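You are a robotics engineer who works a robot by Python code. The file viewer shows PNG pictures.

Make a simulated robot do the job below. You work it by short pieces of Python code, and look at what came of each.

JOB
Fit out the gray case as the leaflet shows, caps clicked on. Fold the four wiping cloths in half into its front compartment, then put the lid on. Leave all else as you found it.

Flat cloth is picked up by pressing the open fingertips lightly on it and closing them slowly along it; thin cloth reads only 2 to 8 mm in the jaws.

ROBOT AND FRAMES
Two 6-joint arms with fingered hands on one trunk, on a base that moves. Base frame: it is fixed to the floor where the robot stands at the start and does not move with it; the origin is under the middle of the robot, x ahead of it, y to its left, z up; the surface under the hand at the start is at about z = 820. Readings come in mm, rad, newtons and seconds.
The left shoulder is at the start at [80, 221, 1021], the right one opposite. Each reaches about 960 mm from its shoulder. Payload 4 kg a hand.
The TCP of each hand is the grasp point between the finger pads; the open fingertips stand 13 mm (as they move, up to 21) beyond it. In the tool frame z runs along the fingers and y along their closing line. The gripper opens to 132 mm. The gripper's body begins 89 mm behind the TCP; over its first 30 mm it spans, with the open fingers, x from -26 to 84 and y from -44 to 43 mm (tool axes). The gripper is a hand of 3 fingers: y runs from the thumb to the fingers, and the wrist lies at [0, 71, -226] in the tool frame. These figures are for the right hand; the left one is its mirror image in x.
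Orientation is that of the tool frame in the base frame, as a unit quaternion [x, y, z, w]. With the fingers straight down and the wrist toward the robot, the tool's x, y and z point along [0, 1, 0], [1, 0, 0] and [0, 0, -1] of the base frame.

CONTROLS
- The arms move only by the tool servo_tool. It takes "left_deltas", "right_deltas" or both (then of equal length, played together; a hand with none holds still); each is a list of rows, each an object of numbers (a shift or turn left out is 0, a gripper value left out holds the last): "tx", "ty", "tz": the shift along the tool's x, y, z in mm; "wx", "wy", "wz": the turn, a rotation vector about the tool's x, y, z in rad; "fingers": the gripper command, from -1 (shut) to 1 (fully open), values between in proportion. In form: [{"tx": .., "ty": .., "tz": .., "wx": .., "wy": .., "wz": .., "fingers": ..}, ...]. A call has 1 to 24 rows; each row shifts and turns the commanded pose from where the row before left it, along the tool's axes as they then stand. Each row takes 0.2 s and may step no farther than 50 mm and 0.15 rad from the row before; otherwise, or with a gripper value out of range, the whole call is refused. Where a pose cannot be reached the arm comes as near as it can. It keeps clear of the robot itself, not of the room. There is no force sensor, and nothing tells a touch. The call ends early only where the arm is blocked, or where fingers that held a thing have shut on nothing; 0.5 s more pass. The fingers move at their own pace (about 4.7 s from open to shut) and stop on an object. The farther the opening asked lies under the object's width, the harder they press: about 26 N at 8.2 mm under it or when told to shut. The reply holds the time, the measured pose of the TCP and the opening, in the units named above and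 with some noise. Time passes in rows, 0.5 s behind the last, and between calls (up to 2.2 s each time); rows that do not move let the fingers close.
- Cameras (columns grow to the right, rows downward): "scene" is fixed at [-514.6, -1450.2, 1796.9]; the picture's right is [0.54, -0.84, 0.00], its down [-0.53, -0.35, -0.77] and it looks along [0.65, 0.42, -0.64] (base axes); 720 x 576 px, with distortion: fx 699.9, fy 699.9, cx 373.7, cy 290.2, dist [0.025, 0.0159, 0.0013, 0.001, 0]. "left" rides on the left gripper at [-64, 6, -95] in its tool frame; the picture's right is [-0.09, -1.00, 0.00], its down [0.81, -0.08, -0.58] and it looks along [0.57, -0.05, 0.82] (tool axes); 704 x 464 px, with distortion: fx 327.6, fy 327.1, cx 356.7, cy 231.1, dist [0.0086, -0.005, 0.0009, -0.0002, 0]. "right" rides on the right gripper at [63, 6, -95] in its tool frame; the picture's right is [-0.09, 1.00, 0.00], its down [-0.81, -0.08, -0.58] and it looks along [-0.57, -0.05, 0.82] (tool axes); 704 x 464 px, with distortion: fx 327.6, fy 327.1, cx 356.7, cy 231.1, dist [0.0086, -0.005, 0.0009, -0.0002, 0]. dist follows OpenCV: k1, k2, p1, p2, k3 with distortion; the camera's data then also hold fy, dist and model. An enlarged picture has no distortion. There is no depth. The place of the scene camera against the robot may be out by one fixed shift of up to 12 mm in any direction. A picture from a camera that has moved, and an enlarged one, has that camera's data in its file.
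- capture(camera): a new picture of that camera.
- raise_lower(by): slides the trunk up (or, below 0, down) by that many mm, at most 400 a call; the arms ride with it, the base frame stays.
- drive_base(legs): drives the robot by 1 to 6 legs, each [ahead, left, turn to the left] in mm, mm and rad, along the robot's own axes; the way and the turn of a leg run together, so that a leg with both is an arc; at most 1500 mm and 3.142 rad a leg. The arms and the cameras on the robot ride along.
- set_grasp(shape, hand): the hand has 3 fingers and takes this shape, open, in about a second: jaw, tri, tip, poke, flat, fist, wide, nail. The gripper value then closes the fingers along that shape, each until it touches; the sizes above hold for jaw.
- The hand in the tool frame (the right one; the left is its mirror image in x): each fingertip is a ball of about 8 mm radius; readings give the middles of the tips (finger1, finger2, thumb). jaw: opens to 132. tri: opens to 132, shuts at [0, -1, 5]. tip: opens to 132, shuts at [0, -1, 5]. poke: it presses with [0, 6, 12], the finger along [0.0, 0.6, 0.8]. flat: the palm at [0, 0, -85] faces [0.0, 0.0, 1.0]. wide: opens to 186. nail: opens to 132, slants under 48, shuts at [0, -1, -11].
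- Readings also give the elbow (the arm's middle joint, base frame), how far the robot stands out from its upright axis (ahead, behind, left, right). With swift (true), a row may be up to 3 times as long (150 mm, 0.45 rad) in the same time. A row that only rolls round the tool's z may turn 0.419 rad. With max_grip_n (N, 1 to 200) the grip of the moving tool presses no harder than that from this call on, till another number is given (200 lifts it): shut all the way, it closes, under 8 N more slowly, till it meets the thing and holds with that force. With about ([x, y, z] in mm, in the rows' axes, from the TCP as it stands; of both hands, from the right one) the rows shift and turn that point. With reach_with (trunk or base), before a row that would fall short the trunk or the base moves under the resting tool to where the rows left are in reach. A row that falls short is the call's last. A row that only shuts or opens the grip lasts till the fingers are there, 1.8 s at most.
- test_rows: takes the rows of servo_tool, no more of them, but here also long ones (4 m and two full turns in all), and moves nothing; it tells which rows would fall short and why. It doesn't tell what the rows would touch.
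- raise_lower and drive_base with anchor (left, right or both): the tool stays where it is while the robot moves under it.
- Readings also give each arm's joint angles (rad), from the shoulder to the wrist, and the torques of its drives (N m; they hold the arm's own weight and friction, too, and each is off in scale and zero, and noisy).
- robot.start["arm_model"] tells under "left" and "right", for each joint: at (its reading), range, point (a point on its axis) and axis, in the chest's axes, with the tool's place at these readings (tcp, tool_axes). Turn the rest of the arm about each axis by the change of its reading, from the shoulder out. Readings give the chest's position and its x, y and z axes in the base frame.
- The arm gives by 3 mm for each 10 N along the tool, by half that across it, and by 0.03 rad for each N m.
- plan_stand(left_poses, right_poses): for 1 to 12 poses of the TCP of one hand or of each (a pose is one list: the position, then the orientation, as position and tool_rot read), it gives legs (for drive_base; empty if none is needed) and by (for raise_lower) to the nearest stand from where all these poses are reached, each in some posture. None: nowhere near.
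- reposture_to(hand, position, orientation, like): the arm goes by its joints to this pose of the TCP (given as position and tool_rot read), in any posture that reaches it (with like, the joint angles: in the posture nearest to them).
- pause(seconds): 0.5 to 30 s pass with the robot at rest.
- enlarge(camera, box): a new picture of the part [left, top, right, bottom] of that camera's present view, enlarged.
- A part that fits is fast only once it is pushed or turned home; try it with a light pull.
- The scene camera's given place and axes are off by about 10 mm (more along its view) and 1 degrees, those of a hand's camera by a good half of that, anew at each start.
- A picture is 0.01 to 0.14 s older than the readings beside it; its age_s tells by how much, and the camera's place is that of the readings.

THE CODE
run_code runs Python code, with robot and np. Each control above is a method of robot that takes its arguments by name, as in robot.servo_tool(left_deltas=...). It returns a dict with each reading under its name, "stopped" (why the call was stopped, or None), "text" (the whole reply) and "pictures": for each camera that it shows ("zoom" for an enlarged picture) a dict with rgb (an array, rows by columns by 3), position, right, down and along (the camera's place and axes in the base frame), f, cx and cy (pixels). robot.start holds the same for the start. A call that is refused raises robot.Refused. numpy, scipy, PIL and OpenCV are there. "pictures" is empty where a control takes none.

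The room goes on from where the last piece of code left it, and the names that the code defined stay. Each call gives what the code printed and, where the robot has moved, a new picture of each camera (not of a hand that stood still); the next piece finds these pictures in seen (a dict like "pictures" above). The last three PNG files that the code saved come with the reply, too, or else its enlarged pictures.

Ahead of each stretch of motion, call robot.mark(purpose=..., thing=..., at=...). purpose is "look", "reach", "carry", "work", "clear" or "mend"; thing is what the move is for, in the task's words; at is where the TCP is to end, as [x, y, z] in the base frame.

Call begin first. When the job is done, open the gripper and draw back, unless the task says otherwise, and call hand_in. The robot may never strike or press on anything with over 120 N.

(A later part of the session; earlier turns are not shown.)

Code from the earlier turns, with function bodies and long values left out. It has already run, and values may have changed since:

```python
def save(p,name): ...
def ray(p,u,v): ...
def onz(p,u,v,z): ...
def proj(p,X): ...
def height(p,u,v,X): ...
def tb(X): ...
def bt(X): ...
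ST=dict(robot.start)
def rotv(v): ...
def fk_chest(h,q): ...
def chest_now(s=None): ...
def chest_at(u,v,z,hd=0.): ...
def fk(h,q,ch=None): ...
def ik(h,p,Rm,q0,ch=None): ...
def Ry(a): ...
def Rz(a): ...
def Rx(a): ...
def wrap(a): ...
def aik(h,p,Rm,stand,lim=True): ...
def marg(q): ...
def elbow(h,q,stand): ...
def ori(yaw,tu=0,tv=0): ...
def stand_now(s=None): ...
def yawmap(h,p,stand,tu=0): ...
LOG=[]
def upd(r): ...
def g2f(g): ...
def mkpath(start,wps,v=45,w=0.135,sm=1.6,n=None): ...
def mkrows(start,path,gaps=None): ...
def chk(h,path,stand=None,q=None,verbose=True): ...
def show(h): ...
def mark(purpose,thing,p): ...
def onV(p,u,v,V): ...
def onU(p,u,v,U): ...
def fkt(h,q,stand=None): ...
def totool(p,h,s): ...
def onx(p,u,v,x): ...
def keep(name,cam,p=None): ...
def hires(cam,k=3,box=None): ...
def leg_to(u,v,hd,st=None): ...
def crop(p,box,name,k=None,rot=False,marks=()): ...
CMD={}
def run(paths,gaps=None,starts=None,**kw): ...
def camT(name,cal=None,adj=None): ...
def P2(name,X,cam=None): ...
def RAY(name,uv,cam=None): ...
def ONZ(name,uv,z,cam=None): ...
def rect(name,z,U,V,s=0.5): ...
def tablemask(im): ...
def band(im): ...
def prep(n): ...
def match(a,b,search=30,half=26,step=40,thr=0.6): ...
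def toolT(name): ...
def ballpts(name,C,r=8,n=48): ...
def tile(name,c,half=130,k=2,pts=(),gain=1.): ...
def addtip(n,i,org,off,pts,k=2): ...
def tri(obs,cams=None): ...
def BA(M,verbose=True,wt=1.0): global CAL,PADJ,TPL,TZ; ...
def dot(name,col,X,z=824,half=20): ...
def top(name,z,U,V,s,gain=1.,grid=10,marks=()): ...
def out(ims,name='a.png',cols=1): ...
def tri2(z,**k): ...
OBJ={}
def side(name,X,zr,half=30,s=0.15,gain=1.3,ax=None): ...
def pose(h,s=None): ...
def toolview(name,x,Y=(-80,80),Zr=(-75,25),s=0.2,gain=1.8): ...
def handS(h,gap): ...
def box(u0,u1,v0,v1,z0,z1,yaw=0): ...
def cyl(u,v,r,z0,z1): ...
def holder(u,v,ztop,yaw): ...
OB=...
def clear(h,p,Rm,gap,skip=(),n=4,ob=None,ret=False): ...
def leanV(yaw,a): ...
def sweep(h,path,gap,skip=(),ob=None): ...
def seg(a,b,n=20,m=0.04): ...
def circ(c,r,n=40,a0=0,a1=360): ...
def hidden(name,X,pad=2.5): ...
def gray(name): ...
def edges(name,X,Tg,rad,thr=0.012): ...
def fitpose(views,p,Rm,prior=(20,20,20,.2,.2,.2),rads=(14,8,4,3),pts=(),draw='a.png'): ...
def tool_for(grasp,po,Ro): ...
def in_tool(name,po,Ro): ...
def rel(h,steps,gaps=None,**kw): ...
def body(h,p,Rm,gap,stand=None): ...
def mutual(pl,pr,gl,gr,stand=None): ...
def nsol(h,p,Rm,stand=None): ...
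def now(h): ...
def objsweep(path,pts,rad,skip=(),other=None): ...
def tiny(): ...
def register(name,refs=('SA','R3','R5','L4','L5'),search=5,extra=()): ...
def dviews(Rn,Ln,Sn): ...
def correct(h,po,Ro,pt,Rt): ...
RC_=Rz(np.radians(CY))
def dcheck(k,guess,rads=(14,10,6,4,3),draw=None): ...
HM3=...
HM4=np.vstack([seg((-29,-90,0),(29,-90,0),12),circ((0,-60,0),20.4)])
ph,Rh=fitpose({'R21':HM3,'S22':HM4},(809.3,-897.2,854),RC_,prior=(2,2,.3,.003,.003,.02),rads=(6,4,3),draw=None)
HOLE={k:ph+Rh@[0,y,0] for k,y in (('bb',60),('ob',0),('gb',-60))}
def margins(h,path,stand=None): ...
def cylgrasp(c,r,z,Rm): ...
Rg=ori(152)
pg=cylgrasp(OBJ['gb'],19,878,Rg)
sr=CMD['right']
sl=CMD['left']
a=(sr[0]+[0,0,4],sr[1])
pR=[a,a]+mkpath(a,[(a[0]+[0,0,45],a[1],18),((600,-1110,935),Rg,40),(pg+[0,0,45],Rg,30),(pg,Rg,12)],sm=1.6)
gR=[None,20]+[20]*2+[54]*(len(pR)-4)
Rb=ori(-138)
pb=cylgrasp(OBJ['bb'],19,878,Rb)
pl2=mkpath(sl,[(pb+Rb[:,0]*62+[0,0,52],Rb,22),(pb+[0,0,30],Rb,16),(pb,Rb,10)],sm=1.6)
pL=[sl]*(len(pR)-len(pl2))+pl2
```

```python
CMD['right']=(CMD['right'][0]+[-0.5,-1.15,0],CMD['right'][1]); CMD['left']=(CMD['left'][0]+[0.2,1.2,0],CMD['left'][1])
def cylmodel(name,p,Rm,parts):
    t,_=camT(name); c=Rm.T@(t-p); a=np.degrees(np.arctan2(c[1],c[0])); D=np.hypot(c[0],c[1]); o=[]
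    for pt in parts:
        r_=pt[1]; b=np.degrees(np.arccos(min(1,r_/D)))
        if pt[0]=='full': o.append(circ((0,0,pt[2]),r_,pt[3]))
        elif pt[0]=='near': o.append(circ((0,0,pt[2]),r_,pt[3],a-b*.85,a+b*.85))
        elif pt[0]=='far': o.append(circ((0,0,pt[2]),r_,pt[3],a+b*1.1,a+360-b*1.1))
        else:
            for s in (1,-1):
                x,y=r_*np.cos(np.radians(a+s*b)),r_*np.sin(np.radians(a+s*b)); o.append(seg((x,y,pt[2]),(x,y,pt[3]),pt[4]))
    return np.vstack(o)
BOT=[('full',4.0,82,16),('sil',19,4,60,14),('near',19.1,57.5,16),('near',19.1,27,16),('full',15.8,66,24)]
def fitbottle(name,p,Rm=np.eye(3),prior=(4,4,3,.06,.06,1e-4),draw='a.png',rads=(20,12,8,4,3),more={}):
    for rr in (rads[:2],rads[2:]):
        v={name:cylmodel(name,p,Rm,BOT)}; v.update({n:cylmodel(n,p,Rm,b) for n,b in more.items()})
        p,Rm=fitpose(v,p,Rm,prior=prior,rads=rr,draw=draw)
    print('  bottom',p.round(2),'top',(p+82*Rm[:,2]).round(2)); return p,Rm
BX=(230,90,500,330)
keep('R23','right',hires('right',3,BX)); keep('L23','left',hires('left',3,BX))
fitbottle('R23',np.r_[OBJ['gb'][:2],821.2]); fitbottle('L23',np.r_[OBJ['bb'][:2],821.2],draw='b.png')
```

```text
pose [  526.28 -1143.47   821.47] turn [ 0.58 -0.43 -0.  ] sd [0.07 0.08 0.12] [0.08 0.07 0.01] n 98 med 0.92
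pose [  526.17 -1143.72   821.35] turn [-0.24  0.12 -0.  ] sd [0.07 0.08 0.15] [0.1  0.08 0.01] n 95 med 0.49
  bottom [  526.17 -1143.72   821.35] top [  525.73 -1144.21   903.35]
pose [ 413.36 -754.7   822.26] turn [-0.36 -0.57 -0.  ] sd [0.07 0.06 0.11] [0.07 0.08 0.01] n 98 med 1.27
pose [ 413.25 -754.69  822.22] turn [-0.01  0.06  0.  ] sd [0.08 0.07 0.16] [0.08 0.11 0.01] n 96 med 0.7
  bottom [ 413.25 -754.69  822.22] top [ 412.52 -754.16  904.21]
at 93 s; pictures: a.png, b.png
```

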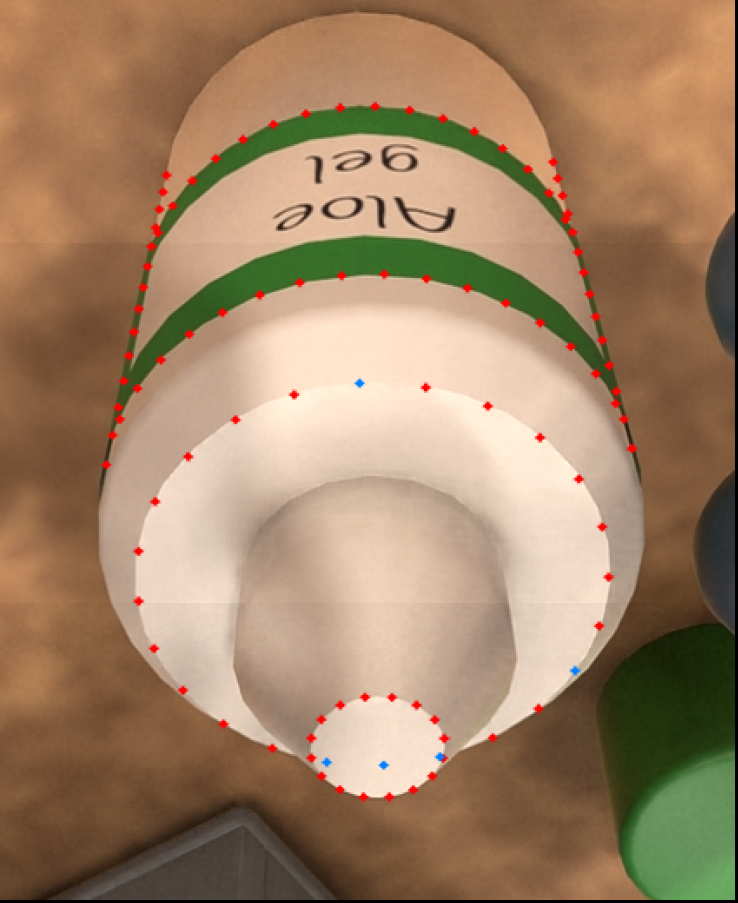

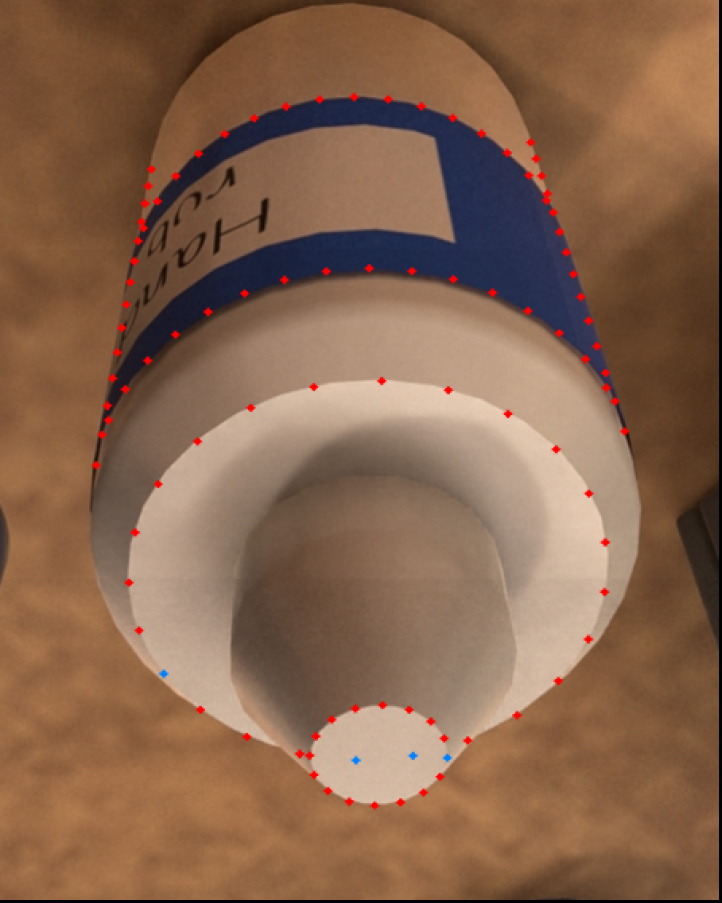

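```python
sr=CMD['right']; sl=CMD['left']
pb=cylgrasp((412.9,-754.2),19,878,Rb)
r=run({'left':[(pb,Rb)]*3,'right':[(pg,Rg)]*3},{'left':[None,0,0],'right':[None,0,0]},{'left':sl,'right':sr},max_grip_n=14)
print(ST['left_fingertips'],ST['right_fingertips'])
BP=np.array([[0,1.9,z] for z in np.linspace(0,40,6)])
def carry_bottle(h,k,Rm,via):
    s0=CMD[h]; hv=cylgrasp(HOLE[k],19,918,Rm)
    path=mkpath(s0,via+[(hv+[0,0,36],Rm,40),(hv,Rm,14)],sm=1.8)
    chk(h,path); sweep(h,path,38,skip=(k,k+'n')); objsweep(path,BP,19,skip=(k,k+'n','table','holder'))
    o='left' if h=='right' else 'right'
    mutual(*( ([CMD[o]],path) if h=='right' else (path,[CMD[o]]) ),38,38)
    return path
path=carry_bottle('right','gb',Rg,[(pg+[3,0,22],Rg,12),(pg+[70,0,78],Rg,30)]); tiny()
```

```text
left p [ 414.1 -753.6  878.1] yaw -137.99 z [ 0.002 -0.    -1.   ] gap 31.4 q [-0.775, -0.77, 0.0, 2.475, -0.698, -1.634, -1.705]
   err [ 0.1 -0.4  0.1] [-0.03 -0.11  0.01] t 95.3
right p [  527.2 -1144.5   877.5] yaw 151.98 z [ 0.001 -0.002 -1.   ] gap 29.9 q [-0.281, -0.506, 0.0, 2.356, -0.478, -1.337, -2.382]
   err [-0.   0.5 -0.5] [-0.09 -0.07 -0.02] t 95.3
[[-11.5, 22.3, 5.1], [12.2, 24.3, 5.2], [-0.6, -24.6, 3.2]] [[12.2, 23.6, 4.8], [-12.0, 23.8, 6.0], [0.5, -23.1, 3.8]]
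right 17 rows; margin 0.16 maxstep 0.13 q [-0.47  0.43  0.    1.48 -0.56 -1.47 -2.25] elbow [  450. -1077.  1067.] min elbow z 1015
right clearance [(31.6, 'wB', 'th0.0', 16), (34.7, 'div', 'f10.0', 16), (47.1, 'table', 'f10.0', 0), (49.3, 'gc', 'f20.0', 0), (51.0, 'holder', 'f10.0', 16), (61.2, 'wR', 'th0.0', 8)]
object clearance [(16.6, 'wR', 8), (18.5, 'div', 10), (31.1, 'wB', 15), (31.7, 'floor', 16), (37.8, 'sR', 7), (43.2, 'wF', 6)]
mutual (167.7, 'wrist', 'elbow', 13)
at 95 s; pictures: scene, right, left, t.png
```

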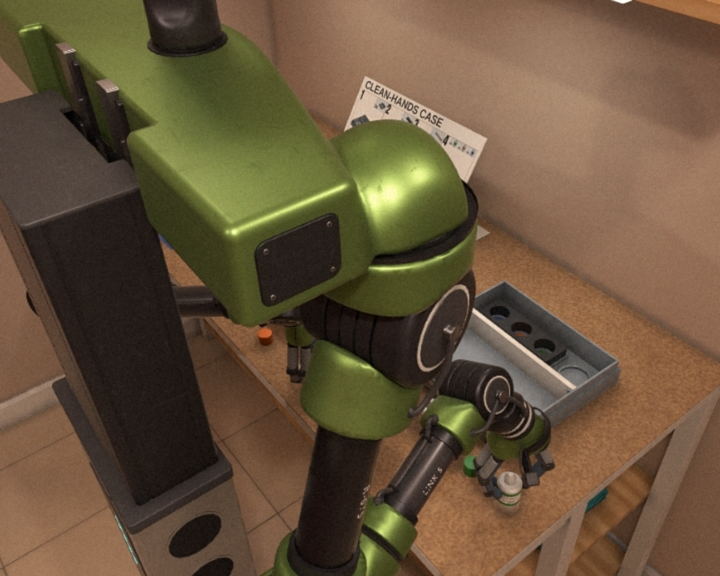

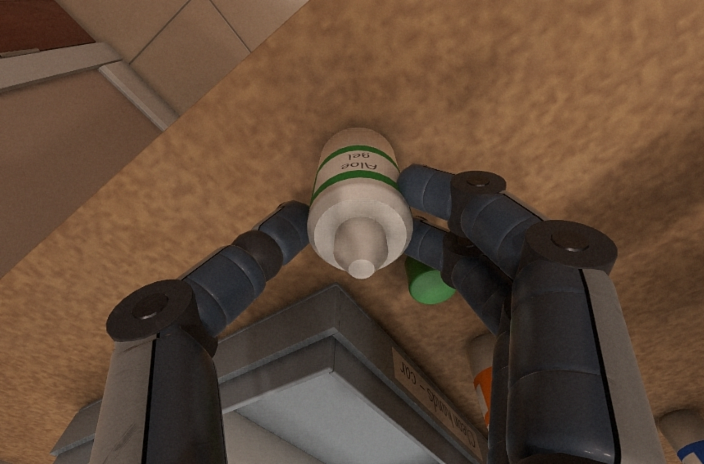

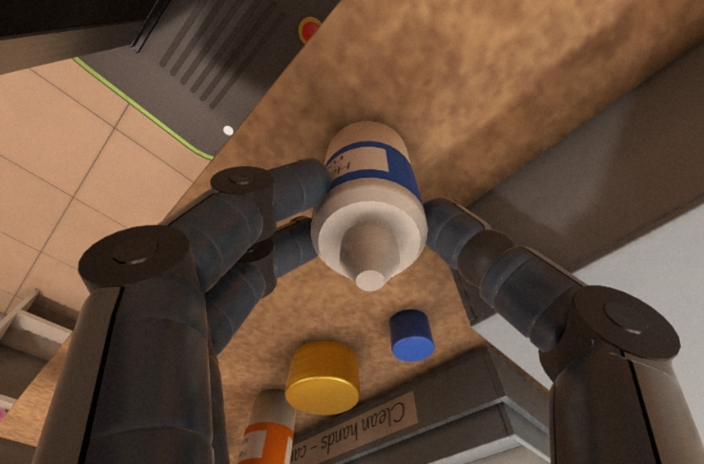

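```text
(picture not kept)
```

```python
mark('carry','green bottle into the holder',np.r_[path[-1][0][:2],885])
r=run({'right':path},None,{'right':CMD['right']})
def bottle_now(h,k):
    n=h[0].upper()+str(k); keep(n,h,hires(h)); register(n)
    p,Rm=toolT(n); pb_,Rb_=fitbottle(n,p+Rm@[0,1.5,56.8],rads=(30,14,8,4,3))
    return pb_,Rb_
pb_,Rb_=bottle_now('right',24)
out([top('R24',854,(775,845),(-995,-860),0.2,1.8)],'b.png')
```

```text
right p [ 810.7 -958.2  918.6] yaw 151.98 z [ 0.  0. -1.] gap 29.8 q [-0.473, 0.422, 0.0, 1.494, -0.559, -1.484, -2.255]
   err [-0.4  0.4  0.6] [ 0.    0.   -0.02] t 100.1
R24 211 raw shift [ 0.17 -0.23] adj [-0.24 -0.25 -0.22 -0.3   0.08  0.48] res 0.09
pose [ 811.74 -956.53  864.51] turn [ 2.19 -2.66  0.  ] sd [0.09 0.09 0.15] [0.1  0.09 0.01] n 76 med 1.41
pose [ 811.99 -956.29  864.39] turn [ 0.24 -0.18  0.  ] sd [0.14 0.16 0.21] [0.18 0.14 0.01] n 69 med 0.76
  bottom [ 811.99 -956.29  864.39] top [ 807.93 -959.76  946.21]
at 100 s; pictures: scene, right, a.png, b.png
```

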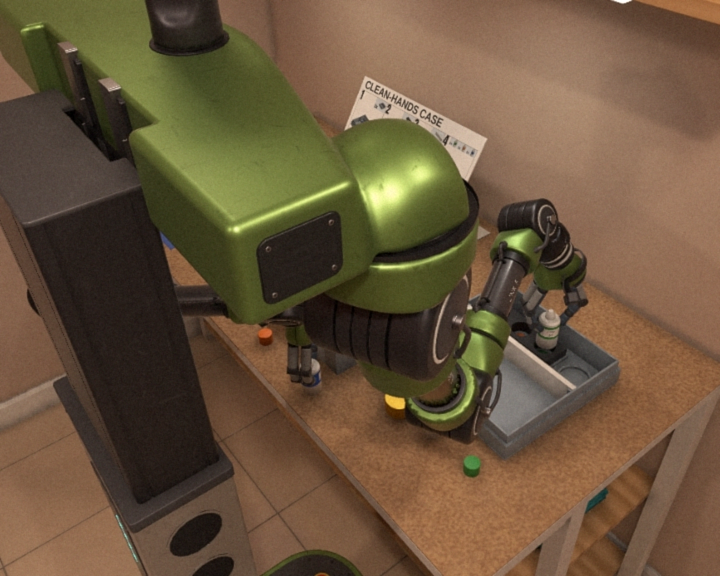

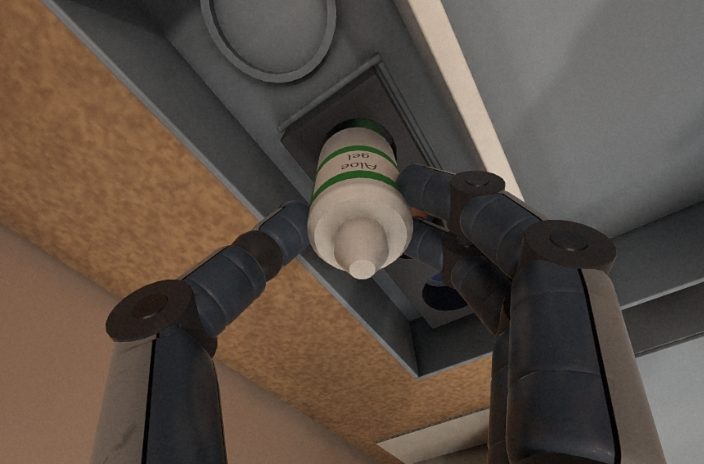

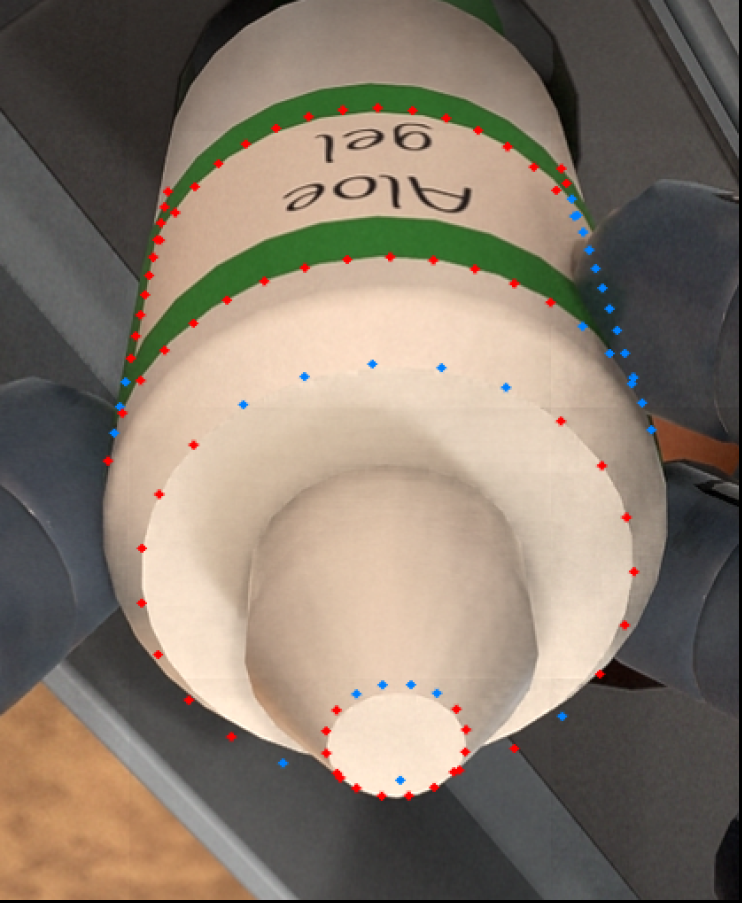

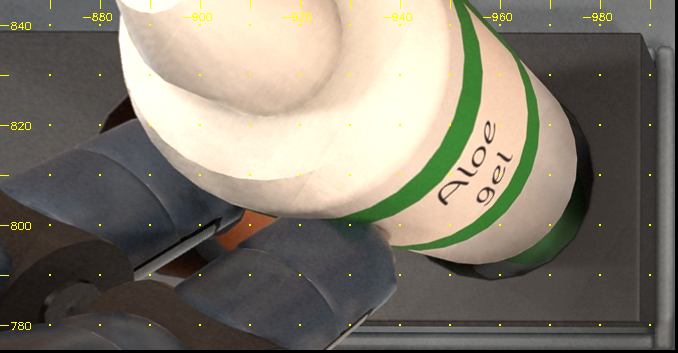

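```python
import io,contextlib
def quiet(f,*a,**k):
    with contextlib.redirect_stdout(io.StringIO()): return f(*a,**k)
def score(name,model,p,Rm):
    X=model[:,:3]@Rm.T+p; u,nr,ok=edges(name,X,model[:,3:]@Rm.T,4); d=np.abs(((P2(name,X)-u)*nr).sum(1)); return (ok*np.exp(-d**2/2)).sum()
for z in (0,1,2,3):
  for r_ in (18,19):
    p0_=np.array([526.0,-1143.95,821.3]); m=cylmodel('R23',p0_,np.eye(3),[('near',r_,z,16)]); X=m[:,:3]+p0_; u,nr,ok=edges('R23',X,m[:,3:],10); print(z,r_,(((P2('R23',X)-u)*nr).sum(1))[ok].round(0))
```

```text
0 18 [-4. -3. -2. -1. -0.  0.  0.  1.  1.  0.  0. -0. -1. -2. -3. -4.]
0 19 [2. 4. 4. 5. 6. 7. 7. 7. 7. 7. 6. 6. 5. 4. 3. 2.]
1 18 [-4. -4. -3. -2. -2. -2. -2. -1. -1. -2. -2. -2. -3. -4. -4. -5.]
1 19 [2. 3. 3. 4. 5. 5. 5. 5. 5. 5. 4. 4. 4. 3. 2. 1.]
2 18 [-5. -5. -4. -4. -3. -3. -3. -3. -3. -4. -4. -4. -4. -5. -5. -5.]
2 19 [1. 2. 2. 2. 3. 3. 3. 3. 3. 3. 3. 3. 2. 2. 1. 1.]
3 18 [-6. -6. -6. -5. -5. -5. -5. -5. -5. -5. -6. -5. -5. -6. -6. -6.]
3 19 [1. 1. 1. 1. 1. 1. 1. 1. 1. 1. 1. 1. 1. 0. 0. 0.]
at 100 s; pictures: none, as the robot has not moved
```

```python
BOT=[('full',4.0,82,16),('sil',19,5,60,14),('near',19.1,57.5,16),('near',19.1,27,16),('near',19,3.5,16),('near',15.8,66,12)]
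def fitbottle(name,p,draw='a.png',more={}):
    best=None; t,_=camT(name); rng=np.random.default_rng(0)
    for i in range(14):
        w=rng.normal(size=3)*[.03,.03,0]*(i>0); Rm=rotv(w); q=p+[0,0,52]-52*Rm[:,2]+rng.normal(size=3)*[1,1,.5]*(i>0)
        for rr in ((12,8),(5,3)):
            q,Rm=quiet(fitpose,{name:cylmodel(name,q,Rm,BOT)},q,Rm,prior=(3,3,2,.05,.05,1e-4),rads=rr,draw=None)
        s=score(name,cylmodel(name,q,Rm,BOT),q,Rm)
        if best is None or s>best[0]: best=(s,q,Rm)
    s,q,Rm=best; v={name:cylmodel(name,q,Rm,BOT)}; v.update({n:cylmodel(n,q,Rm,b) for n,b in more.items()})
    q,Rm=fitpose(v,q,Rm,prior=(3,3,2,.05,.05,1e-4),rads=(4,3),draw=draw)
    print('  score %.0f bottom'%s,q.round(2),'top',(q+82*Rm[:,2]).round(2)); return q,Rm
fitbottle('R23',np.r_[OBJ['gb'][:2],821.2],None); fitbottle('L23',np.r_[OBJ['bb'][:2],821.2],None)
p,Rm=toolT('R24'); pb_,Rb_=fitbottle('R24',p+Rm@[0,1.0,56.3])
```

```text
pose [  526.13 -1143.84   821.05] turn [-0.  0.  0.] sd [0.05 0.06 0.17] [0.08 0.06 0.01] n 103 med 0.43
  score 77 bottom [  526.13 -1143.84   821.05] top [  525.86 -1144.     903.05]
pose [ 413.07 -754.6   821.97] turn [0.01 0.01 0.  ] sd [0.06 0.05 0.19] [0.08 0.09 0.01] n 103 med 0.67
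  score 69 bottom [ 413.07 -754.6   821.97] top [ 412.69 -754.29  903.97]
pose [ 810.   -959.27  862.62] turn [-0.01  0.    0.  ] sd [0.05 0.06 0.17] [0.08 0.06 0.01] n 79 med 0.27
  score 65 bottom [ 810.   -959.27  862.62] top [ 808.88 -958.22  944.61]
at 100 s; pictures: a.png
```

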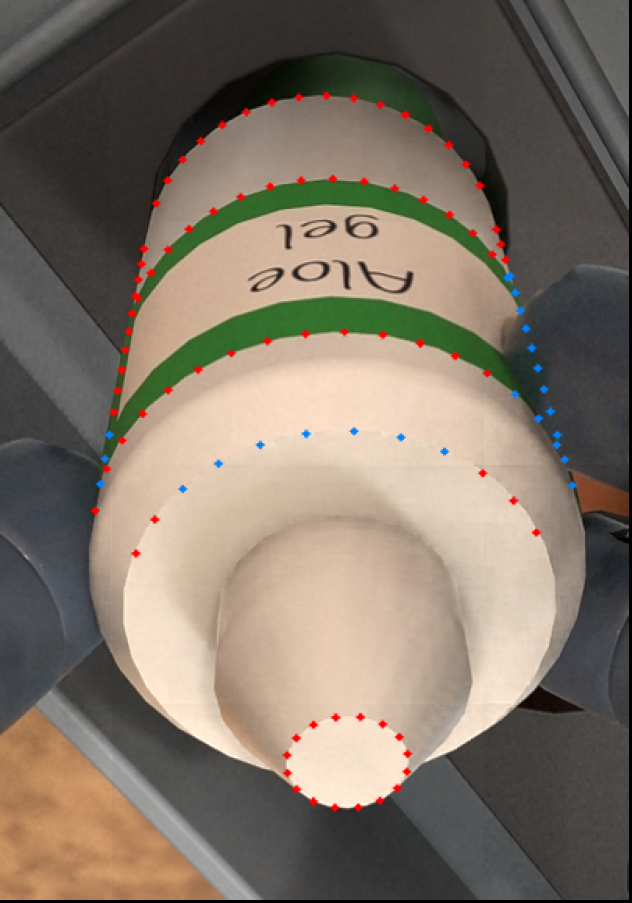

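```python
def upright(Ro):
    ax=np.cross(Ro[:,2],[0,0,1.]); return rotv(ax)@Ro
def insert_bottle(h,k,pb_,Rb_):
    t=correct(h,pb_,Rb_,np.r_[HOLE[k][:2],828.2],upright(Rb_)); s0=CMD[h]; H_=s0[0][2]-t[0][2]
    path=[(t[0]+[0,0,dz],t[1]) for dz in (H_-2,H_-6,H_-10,H_-15,13,7,3,0,-2)]
    sweep(h,path,47,skip=(k,k+'n'))
    r=run({h:path},None,{h:s0}); print(ST[h+'_joint torques'],LOG[-2][h+'_joint torques'])
    for kk in (k,k+'n'): OB.pop(kk)
    OB[k]=cyl(*HOLE[k][:2],19,828,894); OB[k+'n']=cyl(*HOLE[k][:2],9,894,910)
insert_bottle('right','gb',pb_,Rb_)
keep('R25','right',hires('right',3,BX)); p,Rm=toolT('R25'); fitbottle('R25',p+Rm@[0,1.0,56.3],None)
Ro=ori(165); po=cylgrasp(OBJ['ob'],19,878,Ro)
a=(CMD['right'][0]+[0,0,2],CMD['right'][1])
pR=[a,a]+mkpath(a,[(a[0]+[0,0,52],a[1],16),(po+[25,0,58],Ro,45),(po+[0,0,36],Ro,20),(po,Ro,12)],sm=1.6)
gR=[None,47]+[47]*2+[54]*(len(pR)-4)
chk('right',pR); sweep('right',pR[2:],gR[2:]); mutual([CMD['left']],pR,38,54); tiny()
```

```text
right clearance [(7.1, 'wB', 'th0.5', 8), (9.6, 'div', 'f10.5', 8), (14.0, 'holder', 'th0.0', 8), (40.7, 'floor', 'th0.0', 8), (47.0, 'table', 'th0.0', 8), (91.2, 'wR', 'th1.2', 8)]
right p [ 812.  -957.3  884. ] yaw 151.98 z [-0.013  0.01  -1.   ] gap 30.2 q [-0.466, 0.414, 0.0, 1.407, -0.546, -1.407, -2.21]
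   err [0.3 0.6 2.4] [-0.19 -0.01 -0.02] t 102.4
[-0.02, 16.44, 1.28, 5.84, -0.11, 0.11, -0.04] [-0.98, 18.1, 1.15, 7.82, -0.31, 0.2, -0.05]
pose [ 810.6  -956.78  828.57] turn [0.06 0.01 0.  ] sd [0.09 0.09 0.21] [0.13 0.1  0.01] n 66 med 0.39
  score 49 bottom [ 810.6  -956.78  828.57] top [ 810.32 -957.33  910.56]
right 18 rows; margin 0.30 maxstep 0.15 q [-0.89 -0.24  0.    2.17 -0.63 -1.59 -2.12] elbow [  248. -1203.  1018.] min elbow z 1015
right clearance [(5.0, 'gb', 'f10.0', 0), (8.7, 'ob', 'f10.0', 13), (9.8, 'wB', 'th0.2', 0), (10.9, 'wF', 'th0.7', 15), (13.0, 'div', 'f10.2', 0), (13.3, 'gbn', 'th0.0', 4)]
mutual (56.8, 'wrist', 'wrist', 17)
at 102 s; pictures: scene, right, t.png
```

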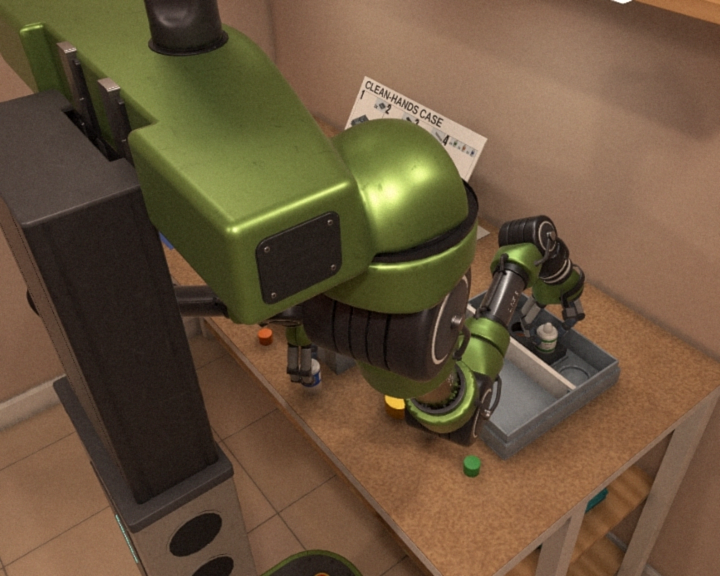

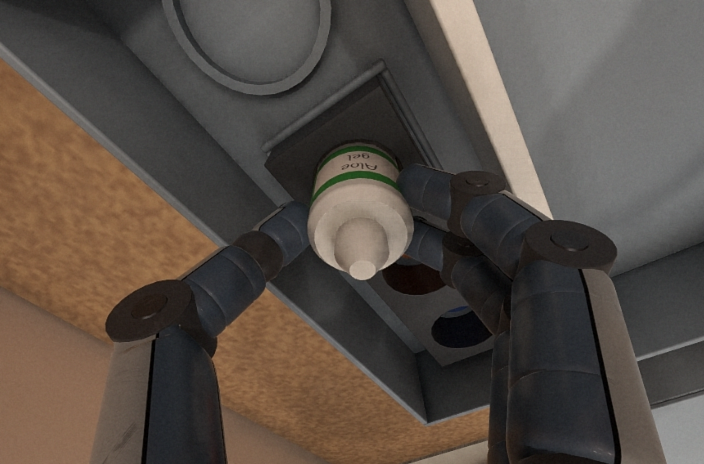

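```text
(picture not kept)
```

```python
mark('reach','orange bottle',po)
r=run({'right':pR+[pR[-1]]*3},{'right':gR+[54,0,0]},{'right':CMD['right']}); print(ST['right_fingertips'])
if not r['stopped'] and 26<ST['right_finger_gap']<36:
    path=carry_bottle('right','ob',Ro,[(po+[2,0,58],Ro,16),(po+[50,10,78],Ro,25)])
    if margins('right',path)>0.02:
        mark('carry','orange bottle into the holder',np.r_[path[-1][0][:2],885])
        r=run({'right':path},None,{'right':CMD['right']})
        def bottle_now(h,k):
            n=h[0].upper()+str(k); keep(n,h,hires(h)); register(n)
            p,Rm=toolT(n); return fitbottle(n,p+Rm@[0,1.0,56.3])
        pb_,Rb_=bottle_now('right',26)
```

```text
right p [ 526.4 -962.1  877.6] yaw 164.96 z [-0.003 -0.003 -1.   ] gap 31.7 q [-0.894, -0.236, 0.0, 2.168, -0.63, -1.602, -2.115]
   err [-0.2  0.2 -0.4] [-0.17  0.16 -0.04] t 109.4
[[12.0, 22.3, 5.0], [-12.2, 22.9, 4.6], [0.1, -23.6, 3.7]]
right 17 rows; margin 0.26 maxstep 0.13 q [-0.55  0.47  0.    1.4  -0.5  -1.38 -2.36] elbow [  455. -1056.  1076.] min elbow z 1014
right clearance [(18.1, 'wF', 'th0.7', 0), (24.3, 'sF', 'th0.0', 0), (30.2, 'wB', 'th0.0', 16), (32.3, 'tin', 'f20.0', 0), (35.0, 'div', 'f10.0', 16), (36.3, 'gb', 'th0.0', 16)]
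object clearance [(14.4, 'wF', 6), (17.8, 'div', 11), (22.1, 'gb', 14), (29.3, 'tin', 0), (30.9, 'gbn', 12), (31.0, 'wB', 15)]
mutual (56.9, 'wrist', 'wrist', 0)
right p [ 811.6 -897.6  918.3] yaw 164.96 z [ 0.002 -0.004 -1.   ] gap 31.2 q [-0.553, 0.471, 0.0, 1.415, -0.501, -1.386, -2.361]
   err [0.3 0.6 0.3] [-0.24 -0.09 -0.04] t 113.3
R26 152 raw shift [ 0.13 -0.32] adj [-0.11 -0.28 -0.38 -0.27  0.11  1.03] res 0.11
pose [ 811.28 -898.17  862.31] turn [ 0.01 -0.01 -0.  ] sd [0.06 0.06 0.19] [0.09 0.06 0.01] n 83 med 0.45
  score 68 bottom [ 811.28 -898.17  862.31] top [ 810.14 -897.15  944.29]
at 113 s; pictures: scene, right, a.png
```

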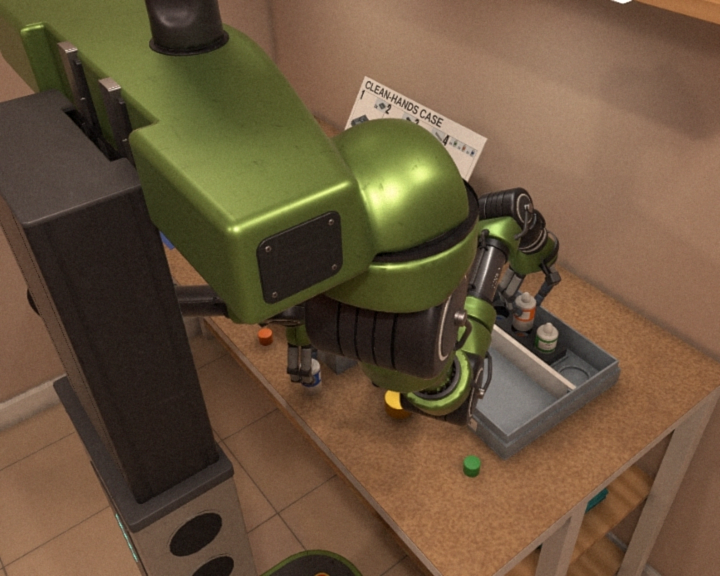

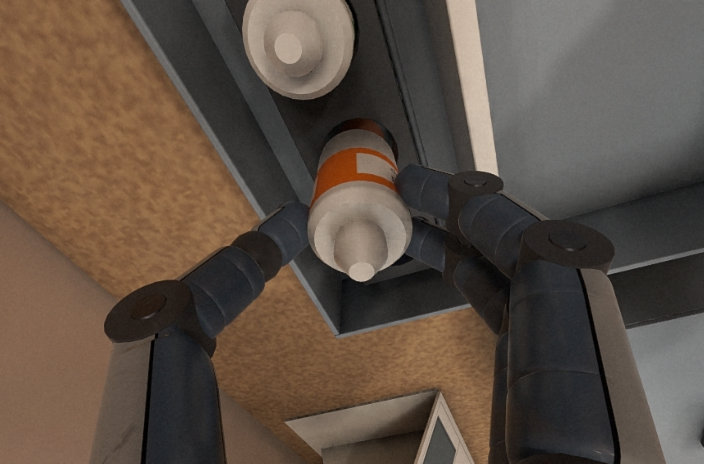

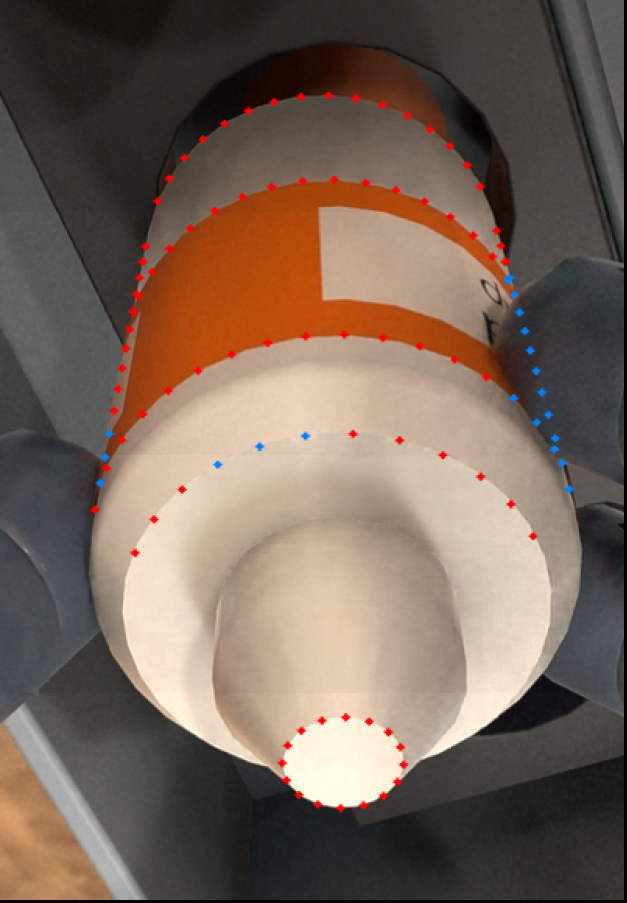

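```python
insert_bottle('right','ob',pb_,Rb_)
keep('R27','right',hires('right',3,BX)); p,Rm=toolT('R27'); fitbottle('R27',p+Rm@[0,1.0,56.3],None)
Rc_=ori(160); pc=cylgrasp(OBJ['gc'],13.75,838.5,Rc_)
a=(CMD['right'][0]+[0,0,2],CMD['right'][1])
pR=[a,a]+mkpath(a,[(a[0]+[0,0,52],a[1],16),(pc+[12,0,85],Rc_,45),(pc+[0,0,40],Rc_,22),(pc,Rc_,12)],sm=1.6)
gR=[None,47]+[47]*4+[41]*(len(pR)-6)
chk('right',pR); sweep('right',pR[2:],gR[2:]); mutual([CMD['left']],pR,38,54)
Rb2=ori(-162)
s0=CMD['left']; hv=cylgrasp(HOLE['bb'],19,918,Rb2)
pL=mkpath(s0,[(pb+[2,-4,14],Rb,10),(pb+[45,-55,62],ori(-140),20),(pb+[110,-85,80],ori(-146),30),(hv+[0,0,38],Rb2,40),(hv,Rb2,14)],sm=1.8)
chk('left',pL); sweep('left',pL,38,skip=('bb','bbn')); objsweep(pL,BP,19,skip=('bb','bbn','table','holder')); mutual(pL,[pR[-1]],38,41); tiny()
```

```text
right clearance [(5.4, 'wB', 'th0.5', 8), (8.5, 'div', 'f10.5', 8), (14.6, 'holder', 'th0.0', 8), (32.2, 'gb', 'th0.0', 4), (41.0, 'floor', 'th0.0', 8), (42.2, 'gbn', 'th0.0', 0)]
right p [ 811.1 -897.8  884.4] yaw 164.96 z [-0.009  0.005 -1.   ] gap 31.2 q [-0.546, 0.459, 0.0, 1.337, -0.494, -1.311, -2.32]
   err [0.4 0.9 2.5] [-0.4  -0.3  -0.04] t 115.4
[-1.07, 16.73, 1.31, 5.46, 0.22, 0.26, 0.14] [-0.55, 18.9, 1.23, 7.61, -0.31, 0.4, 0.05]
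pose [ 809.77 -898.52  828.34] turn [ 0. -0. -0.] sd [0.1  0.11 0.24] [0.15 0.09 0.01] n 74 med 0.83
  score 45 bottom [ 809.77 -898.52  828.34] top [ 810.18 -896.93  910.33]
right 20 rows; margin 0.19 maxstep 0.16 q [-0.6  -0.44  0.    2.2  -0.57 -1.34 -2.19] elbow [  178. -1232.  1035.] min elbow z 1015
right clearance [(-0.3, 'wF', 'th2.0', 17), (-0.3, 'wR', 'th2.0', 17), (3.5, 'sF', 'th1.2', 17), (3.7, 'sR', 'th1.3', 17), (4.5, 'table', 'f10.0', 17), (5.4, 'ob', 'th0.0', 0)]
mutual (144.1, 'wrist', 'wrist', 15)
left 20 rows; margin 0.04 maxstep 0.12 q [-0.29  0.32  0.    1.65 -0.38 -1.37 -2.58] elbow [ 427. -765. 1047.] min elbow z 1015
left clearance [(17.4, 'lid', 'th0.0', 3), (24.7, 'ob', 'f10.0', 19), (28.7, 'obn', 'f10.0', 19), (30.4, 'wB', 'th0.0', 19), (35.0, 'div', 'f20.0', 19), (36.2, 'wL', 'th0.0', 19)]
object clearance [(18.7, 'wF', 10), (19.7, 'div', 14), (21.1, 'wL', 19), (21.8, 'ob', 17), (27.8, 'lid', 3), (29.0, 'sL', 19)]
mutual (86.8, 'wrist', 'wrist', 8)
at 115 s; pictures: scene, right, t.png
```

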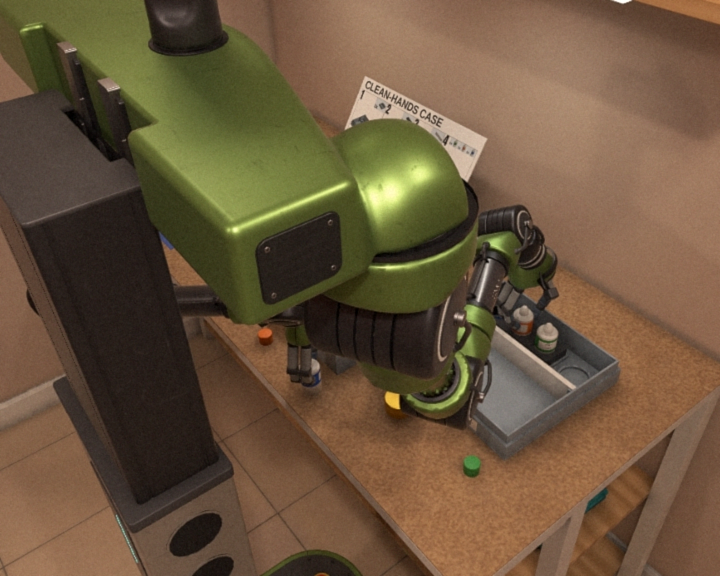

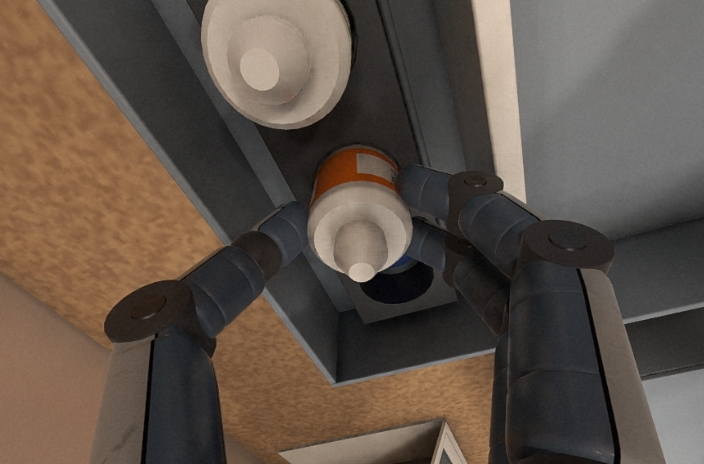

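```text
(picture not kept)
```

```python
Rc_=ori(132); pc=cylgrasp(OBJ['gc'],13.75,838.5,Rc_)
pR=[a,a]+mkpath(a,[(a[0]+[0,0,52],a[1],16),(pc+[5,0,78],Rc_,45),(pc+[0,0,40],Rc_,22),(pc,Rc_,12)],sm=1.6)
gR=[None,47]+[47]*4+[40]*(len(pR)-6)
chk('right',pR); sweep('right',pR[2:],gR[2:]); mutual([CMD['left']],pR,38,54); mutual(pL,[pR[-1]],38,41)
if margins('right',pR)>0.02:
    mark('reach','green cap',pc)
    r=run({'right':pR},{'right':gR},{'right':CMD['right']})
    keep('R28','right',hires('right',3,BX))
    mark('carry','blue bottle into the holder',np.r_[pL[-1][0][:2],885])
    r=run({'left':pL},None,{'left':CMD['left']})
    pb_,Rb_=bottle_now('left',29)
```

```text
right 20 rows; margin 0.16 maxstep 0.14 q [-0.64 -0.35  0.    2.14 -0.7  -1.68 -1.78] elbow [  208. -1218.  1026.] min elbow z 1015
right clearance [(4.5, 'table', 'f10.0', 17), (5.4, 'ob', 'th0.0', 0), (7.0, 'gc', 'f20.0', 16), (8.1, 'wB', 'th0.2', 0), (12.0, 'div', 'f10.2', 0), (15.4, 'obn', 'th0.0', 1)]
mutual (127.3, 'wrist', 'wrist', 15)
mutual (65.5, 'wrist', 'wrist', 8)
right p [  528.9 -1064.5   838.4] yaw 132.27 z [ 0.004  0.    -1.   ] gap 38.6 q [-0.651, -0.347, 0.0, 2.14, -0.703, -1.682, -1.777]
   err [ 0.5  0.7 -0.1] [ 0.02 -0.26  0.27] t 121.2
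left p [ 811.8 -836.9  917.8] yaw -161.71 z [ 0.003  0.001 -1.   ] gap 30.4 q [-0.288, 0.307, 0.0, 1.665, -0.382, -1.379, -2.58]
   err [ 0.4  0.6 -0.2] [ 0.05 -0.15  0.29] t 126.2
L29 192 raw shift [-0.42  1.23] adj [ 0.17 -0.64 -0.15  0.16  0.05 -0.54] res 0.08
pose [ 810.9  -836.53  861.52] turn [-0.25 -0.12  0.  ] sd [0.07 0.05 0.2 ] [0.11 0.08 0.01] n 79 med 0.64
  score 49 bottom [ 810.9  -836.53  861.52] top [ 810.17 -838.63  943.49]
at 126 s; pictures: scene, right, left, a.png
```

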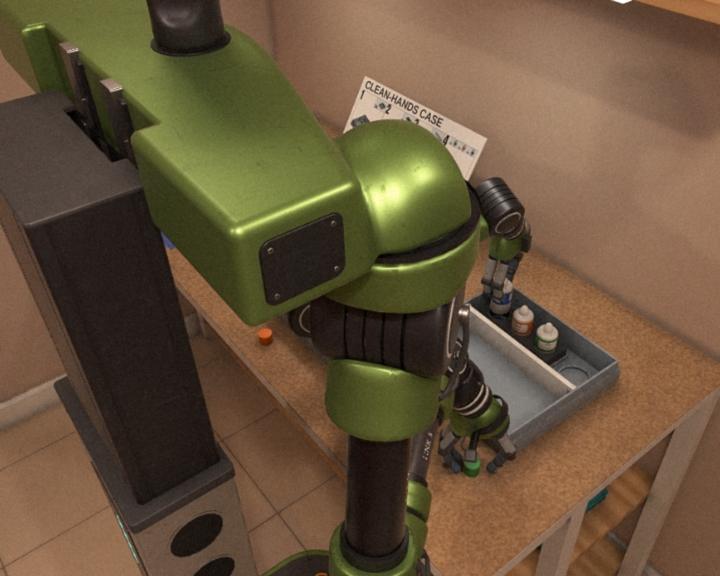

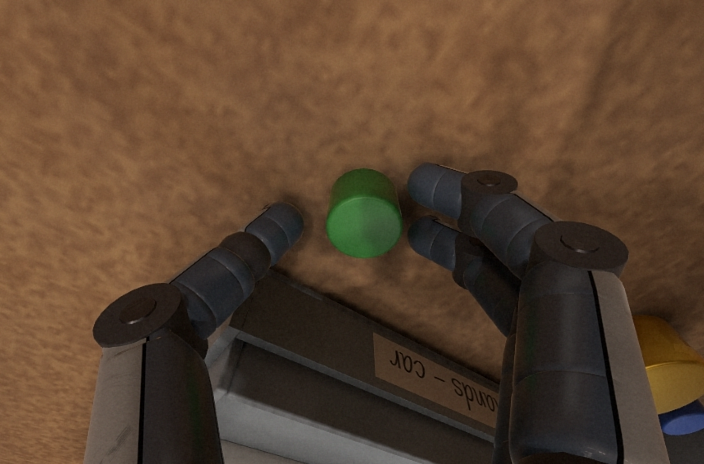

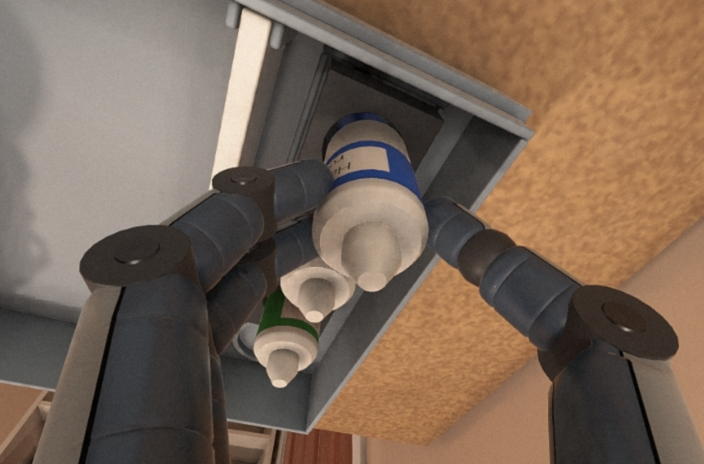

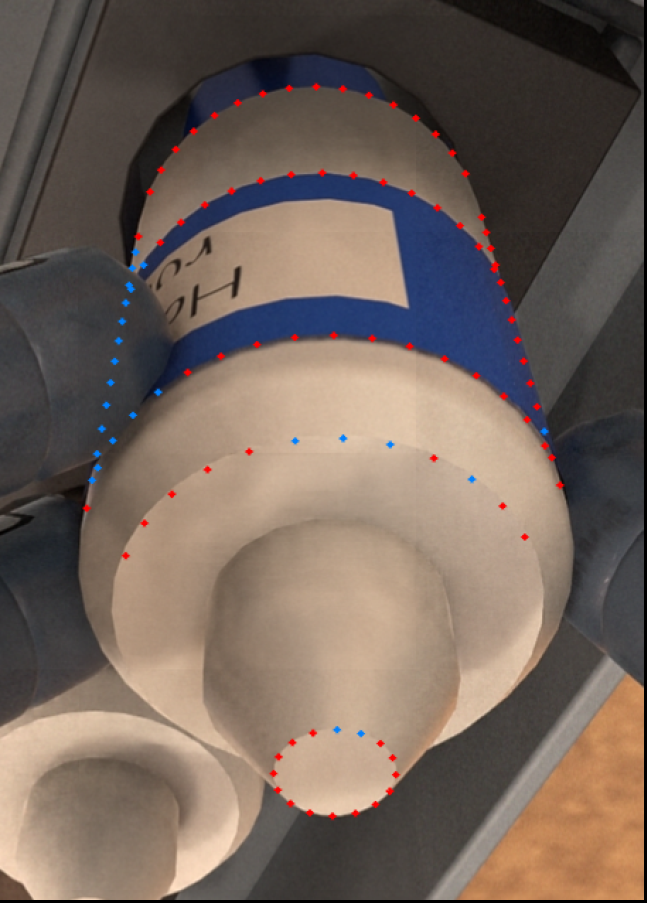

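```python
insert_bottle('left','bb',pb_,Rb_)
keep('L30','left',hires('left',3,BX)); p,Rm=toolT('L30'); fitbottle('L30',p+Rm@[0,1.0,56.3],None)
for y in range(-180,-80,10):
    Rm=ori(y); pp=cylgrasp(OBJ['bc'],13.75,838.5,Rm); print(y,margins('left',[(pp,Rm)]),margins('left',[(pp+[10,0,80],Rm)]),clear('left',pp,Rm,40,skip=('bc','table'),n=3),end=' '); mutual([(pp,Rm)],[CMD['right']],40,40)
CAP=[('full',13.0,22,24),('sil',13.75,2,19,8),('near',13.75,0.3,16)]
def fitcap(name,p,Rm=np.eye(3),draw='a.png',prior=(3,3,2,.04,.04,1e-4)):
    for rr in ((20,12),(8,4,3)): p,Rm=fitpose({name:cylmodel(name,p,Rm,CAP)},p,Rm,prior=prior,rads=rr,draw=draw)
    print('  bottom',p.round(2),'top',(p+22*Rm[:,2]).round(2)); return p,Rm
fitcap('R28',np.r_[OBJ['gc'][:2],821.2],prior=(3,3,.01,1e-4,1e-4,1e-4))
```

```text
left clearance [(6.0, 'wB', 'th0.3', 8), (9.1, 'div', 'f20.5', 8), (15.3, 'holder', 'th0.0', 8), (19.5, 'wL', 'th0.3', 8), (19.6, 'ob', 'f10.0', 4), (29.6, 'obn', 'f10.0', 0)]
left p [ 811.4 -836.8  884.1] yaw -161.72 z [-0.007 -0.023 -1.   ] gap 30.4 q [-0.274, 0.286, 0.0, 1.597, -0.36, -1.297, -2.55]
   err [0.4 0.6 1.4] [ 0.13 -0.11  0.29] t 128.3
[0.06, 15.69, -0.31, 8.44, -0.37, 0.35, -0.17] [0.01, 16.48, -0.35, 9.84, -0.27, 0.36, -0.29]
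pose [ 810.03 -838.68  828.88] turn [-0.02  0.    0.  ] sd [0.1  0.08 0.19] [0.13 0.1  0.01] n 71 med 0.66
  score 46 bottom [ 810.03 -838.68  828.88] top [ 809.72 -838.19  910.88]
-180 0.32 0.13 [(-0.6, 'wF', 'th2.0'), (3.7, 'sF', 'th1.3'), (8.5, 'wL', 'th2.0')] mutual (83.5, 'wrist', 'wrist', 0)
-170 0.34 0.15 [(0.1, 'wF', 'th2.0'), (2.4, 'wL', 'th2.0'), (4.3, 'sF', 'th1.3')] mutual (71.4, 'wrist', 'wrist', 0)
-160 0.35 0.16 [(2.2, 'wF', 'th2.0'), (2.2, 'wL', 'th2.0'), (6.1, 'sF', 'th1.3')] mutual (59.5, 'wrist', 'wrist', 0)
-150 0.37 0.19 [(6.6, 'wF', 'th2.0'), (6.6, 'wL', 'th2.0'), (9.1, 'sF', 'th1.3')] mutual (48.1, 'wrist', 'wrist', 0)
-140 0.39 0.21 [(6.9, 'tin', 'f11.0'), (13.6, 'sF', 'th1.3'), (13.6, 'sL', 'th1.3')] mutual (37.7, 'wrist', 'wrist', 0)
-130 0.31 0.13 [(2.0, 'tin', 'f11.0'), (12.9, 'lid', 'th2.0'), (20.0, 'sF', 'th1.3')] mutual (28.9, 'wrist', 'wrist', 0)
-120 0.2 0.02 [(-0.7, 'tin', 'f11.0'), (7.6, 'lid', 'th2.0'), (27.3, 'sF', 'th1.2')] mutual (22.2, 'wrist', 'wrist', 0)
-110 0.08 -0.09 [(-0.9, 'tin', 'f11.0'), (3.5, 'lid', 'th2.0'), (34.7, 'sF', 'th1.2')] mutual (18.3, 'wrist', 'wrist', 0)
-100 -0.02 -0.19 [(1.0, 'lid', 'th2.0'), (1.5, 'tin', 'f11.0'), (41.1, 'sF', 'f10.0')] mutual (17.5, 'wrist', 'wrist', 0)
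-90 -0.12 -0.29 [(-0.1, 'tin', 'f21.0'), (0.0, 'lid', 'th2.0'), (35.7, 'sF', 'f11.2')] mutual (19.9, 'wrist', 'wrist', 0)
pose [  526.99 -1063.33   821.2 ] turn [ 0. -0.  0.] sd [0.03 0.03 0.01] [0.01 0.01 0.01] n 56 med 1.32
pose [  527.01 -1063.33   821.2 ] turn [ 0.  0. -0.] sd [0.05 0.04 0.01] [0.01 0.01 0.01] n 56 med 1.09
  bottom [  527.01 -1063.33   821.2 ] top [  527.01 -1063.33   843.2 ]
at 128 s; pictures: scene, left, a.png
```

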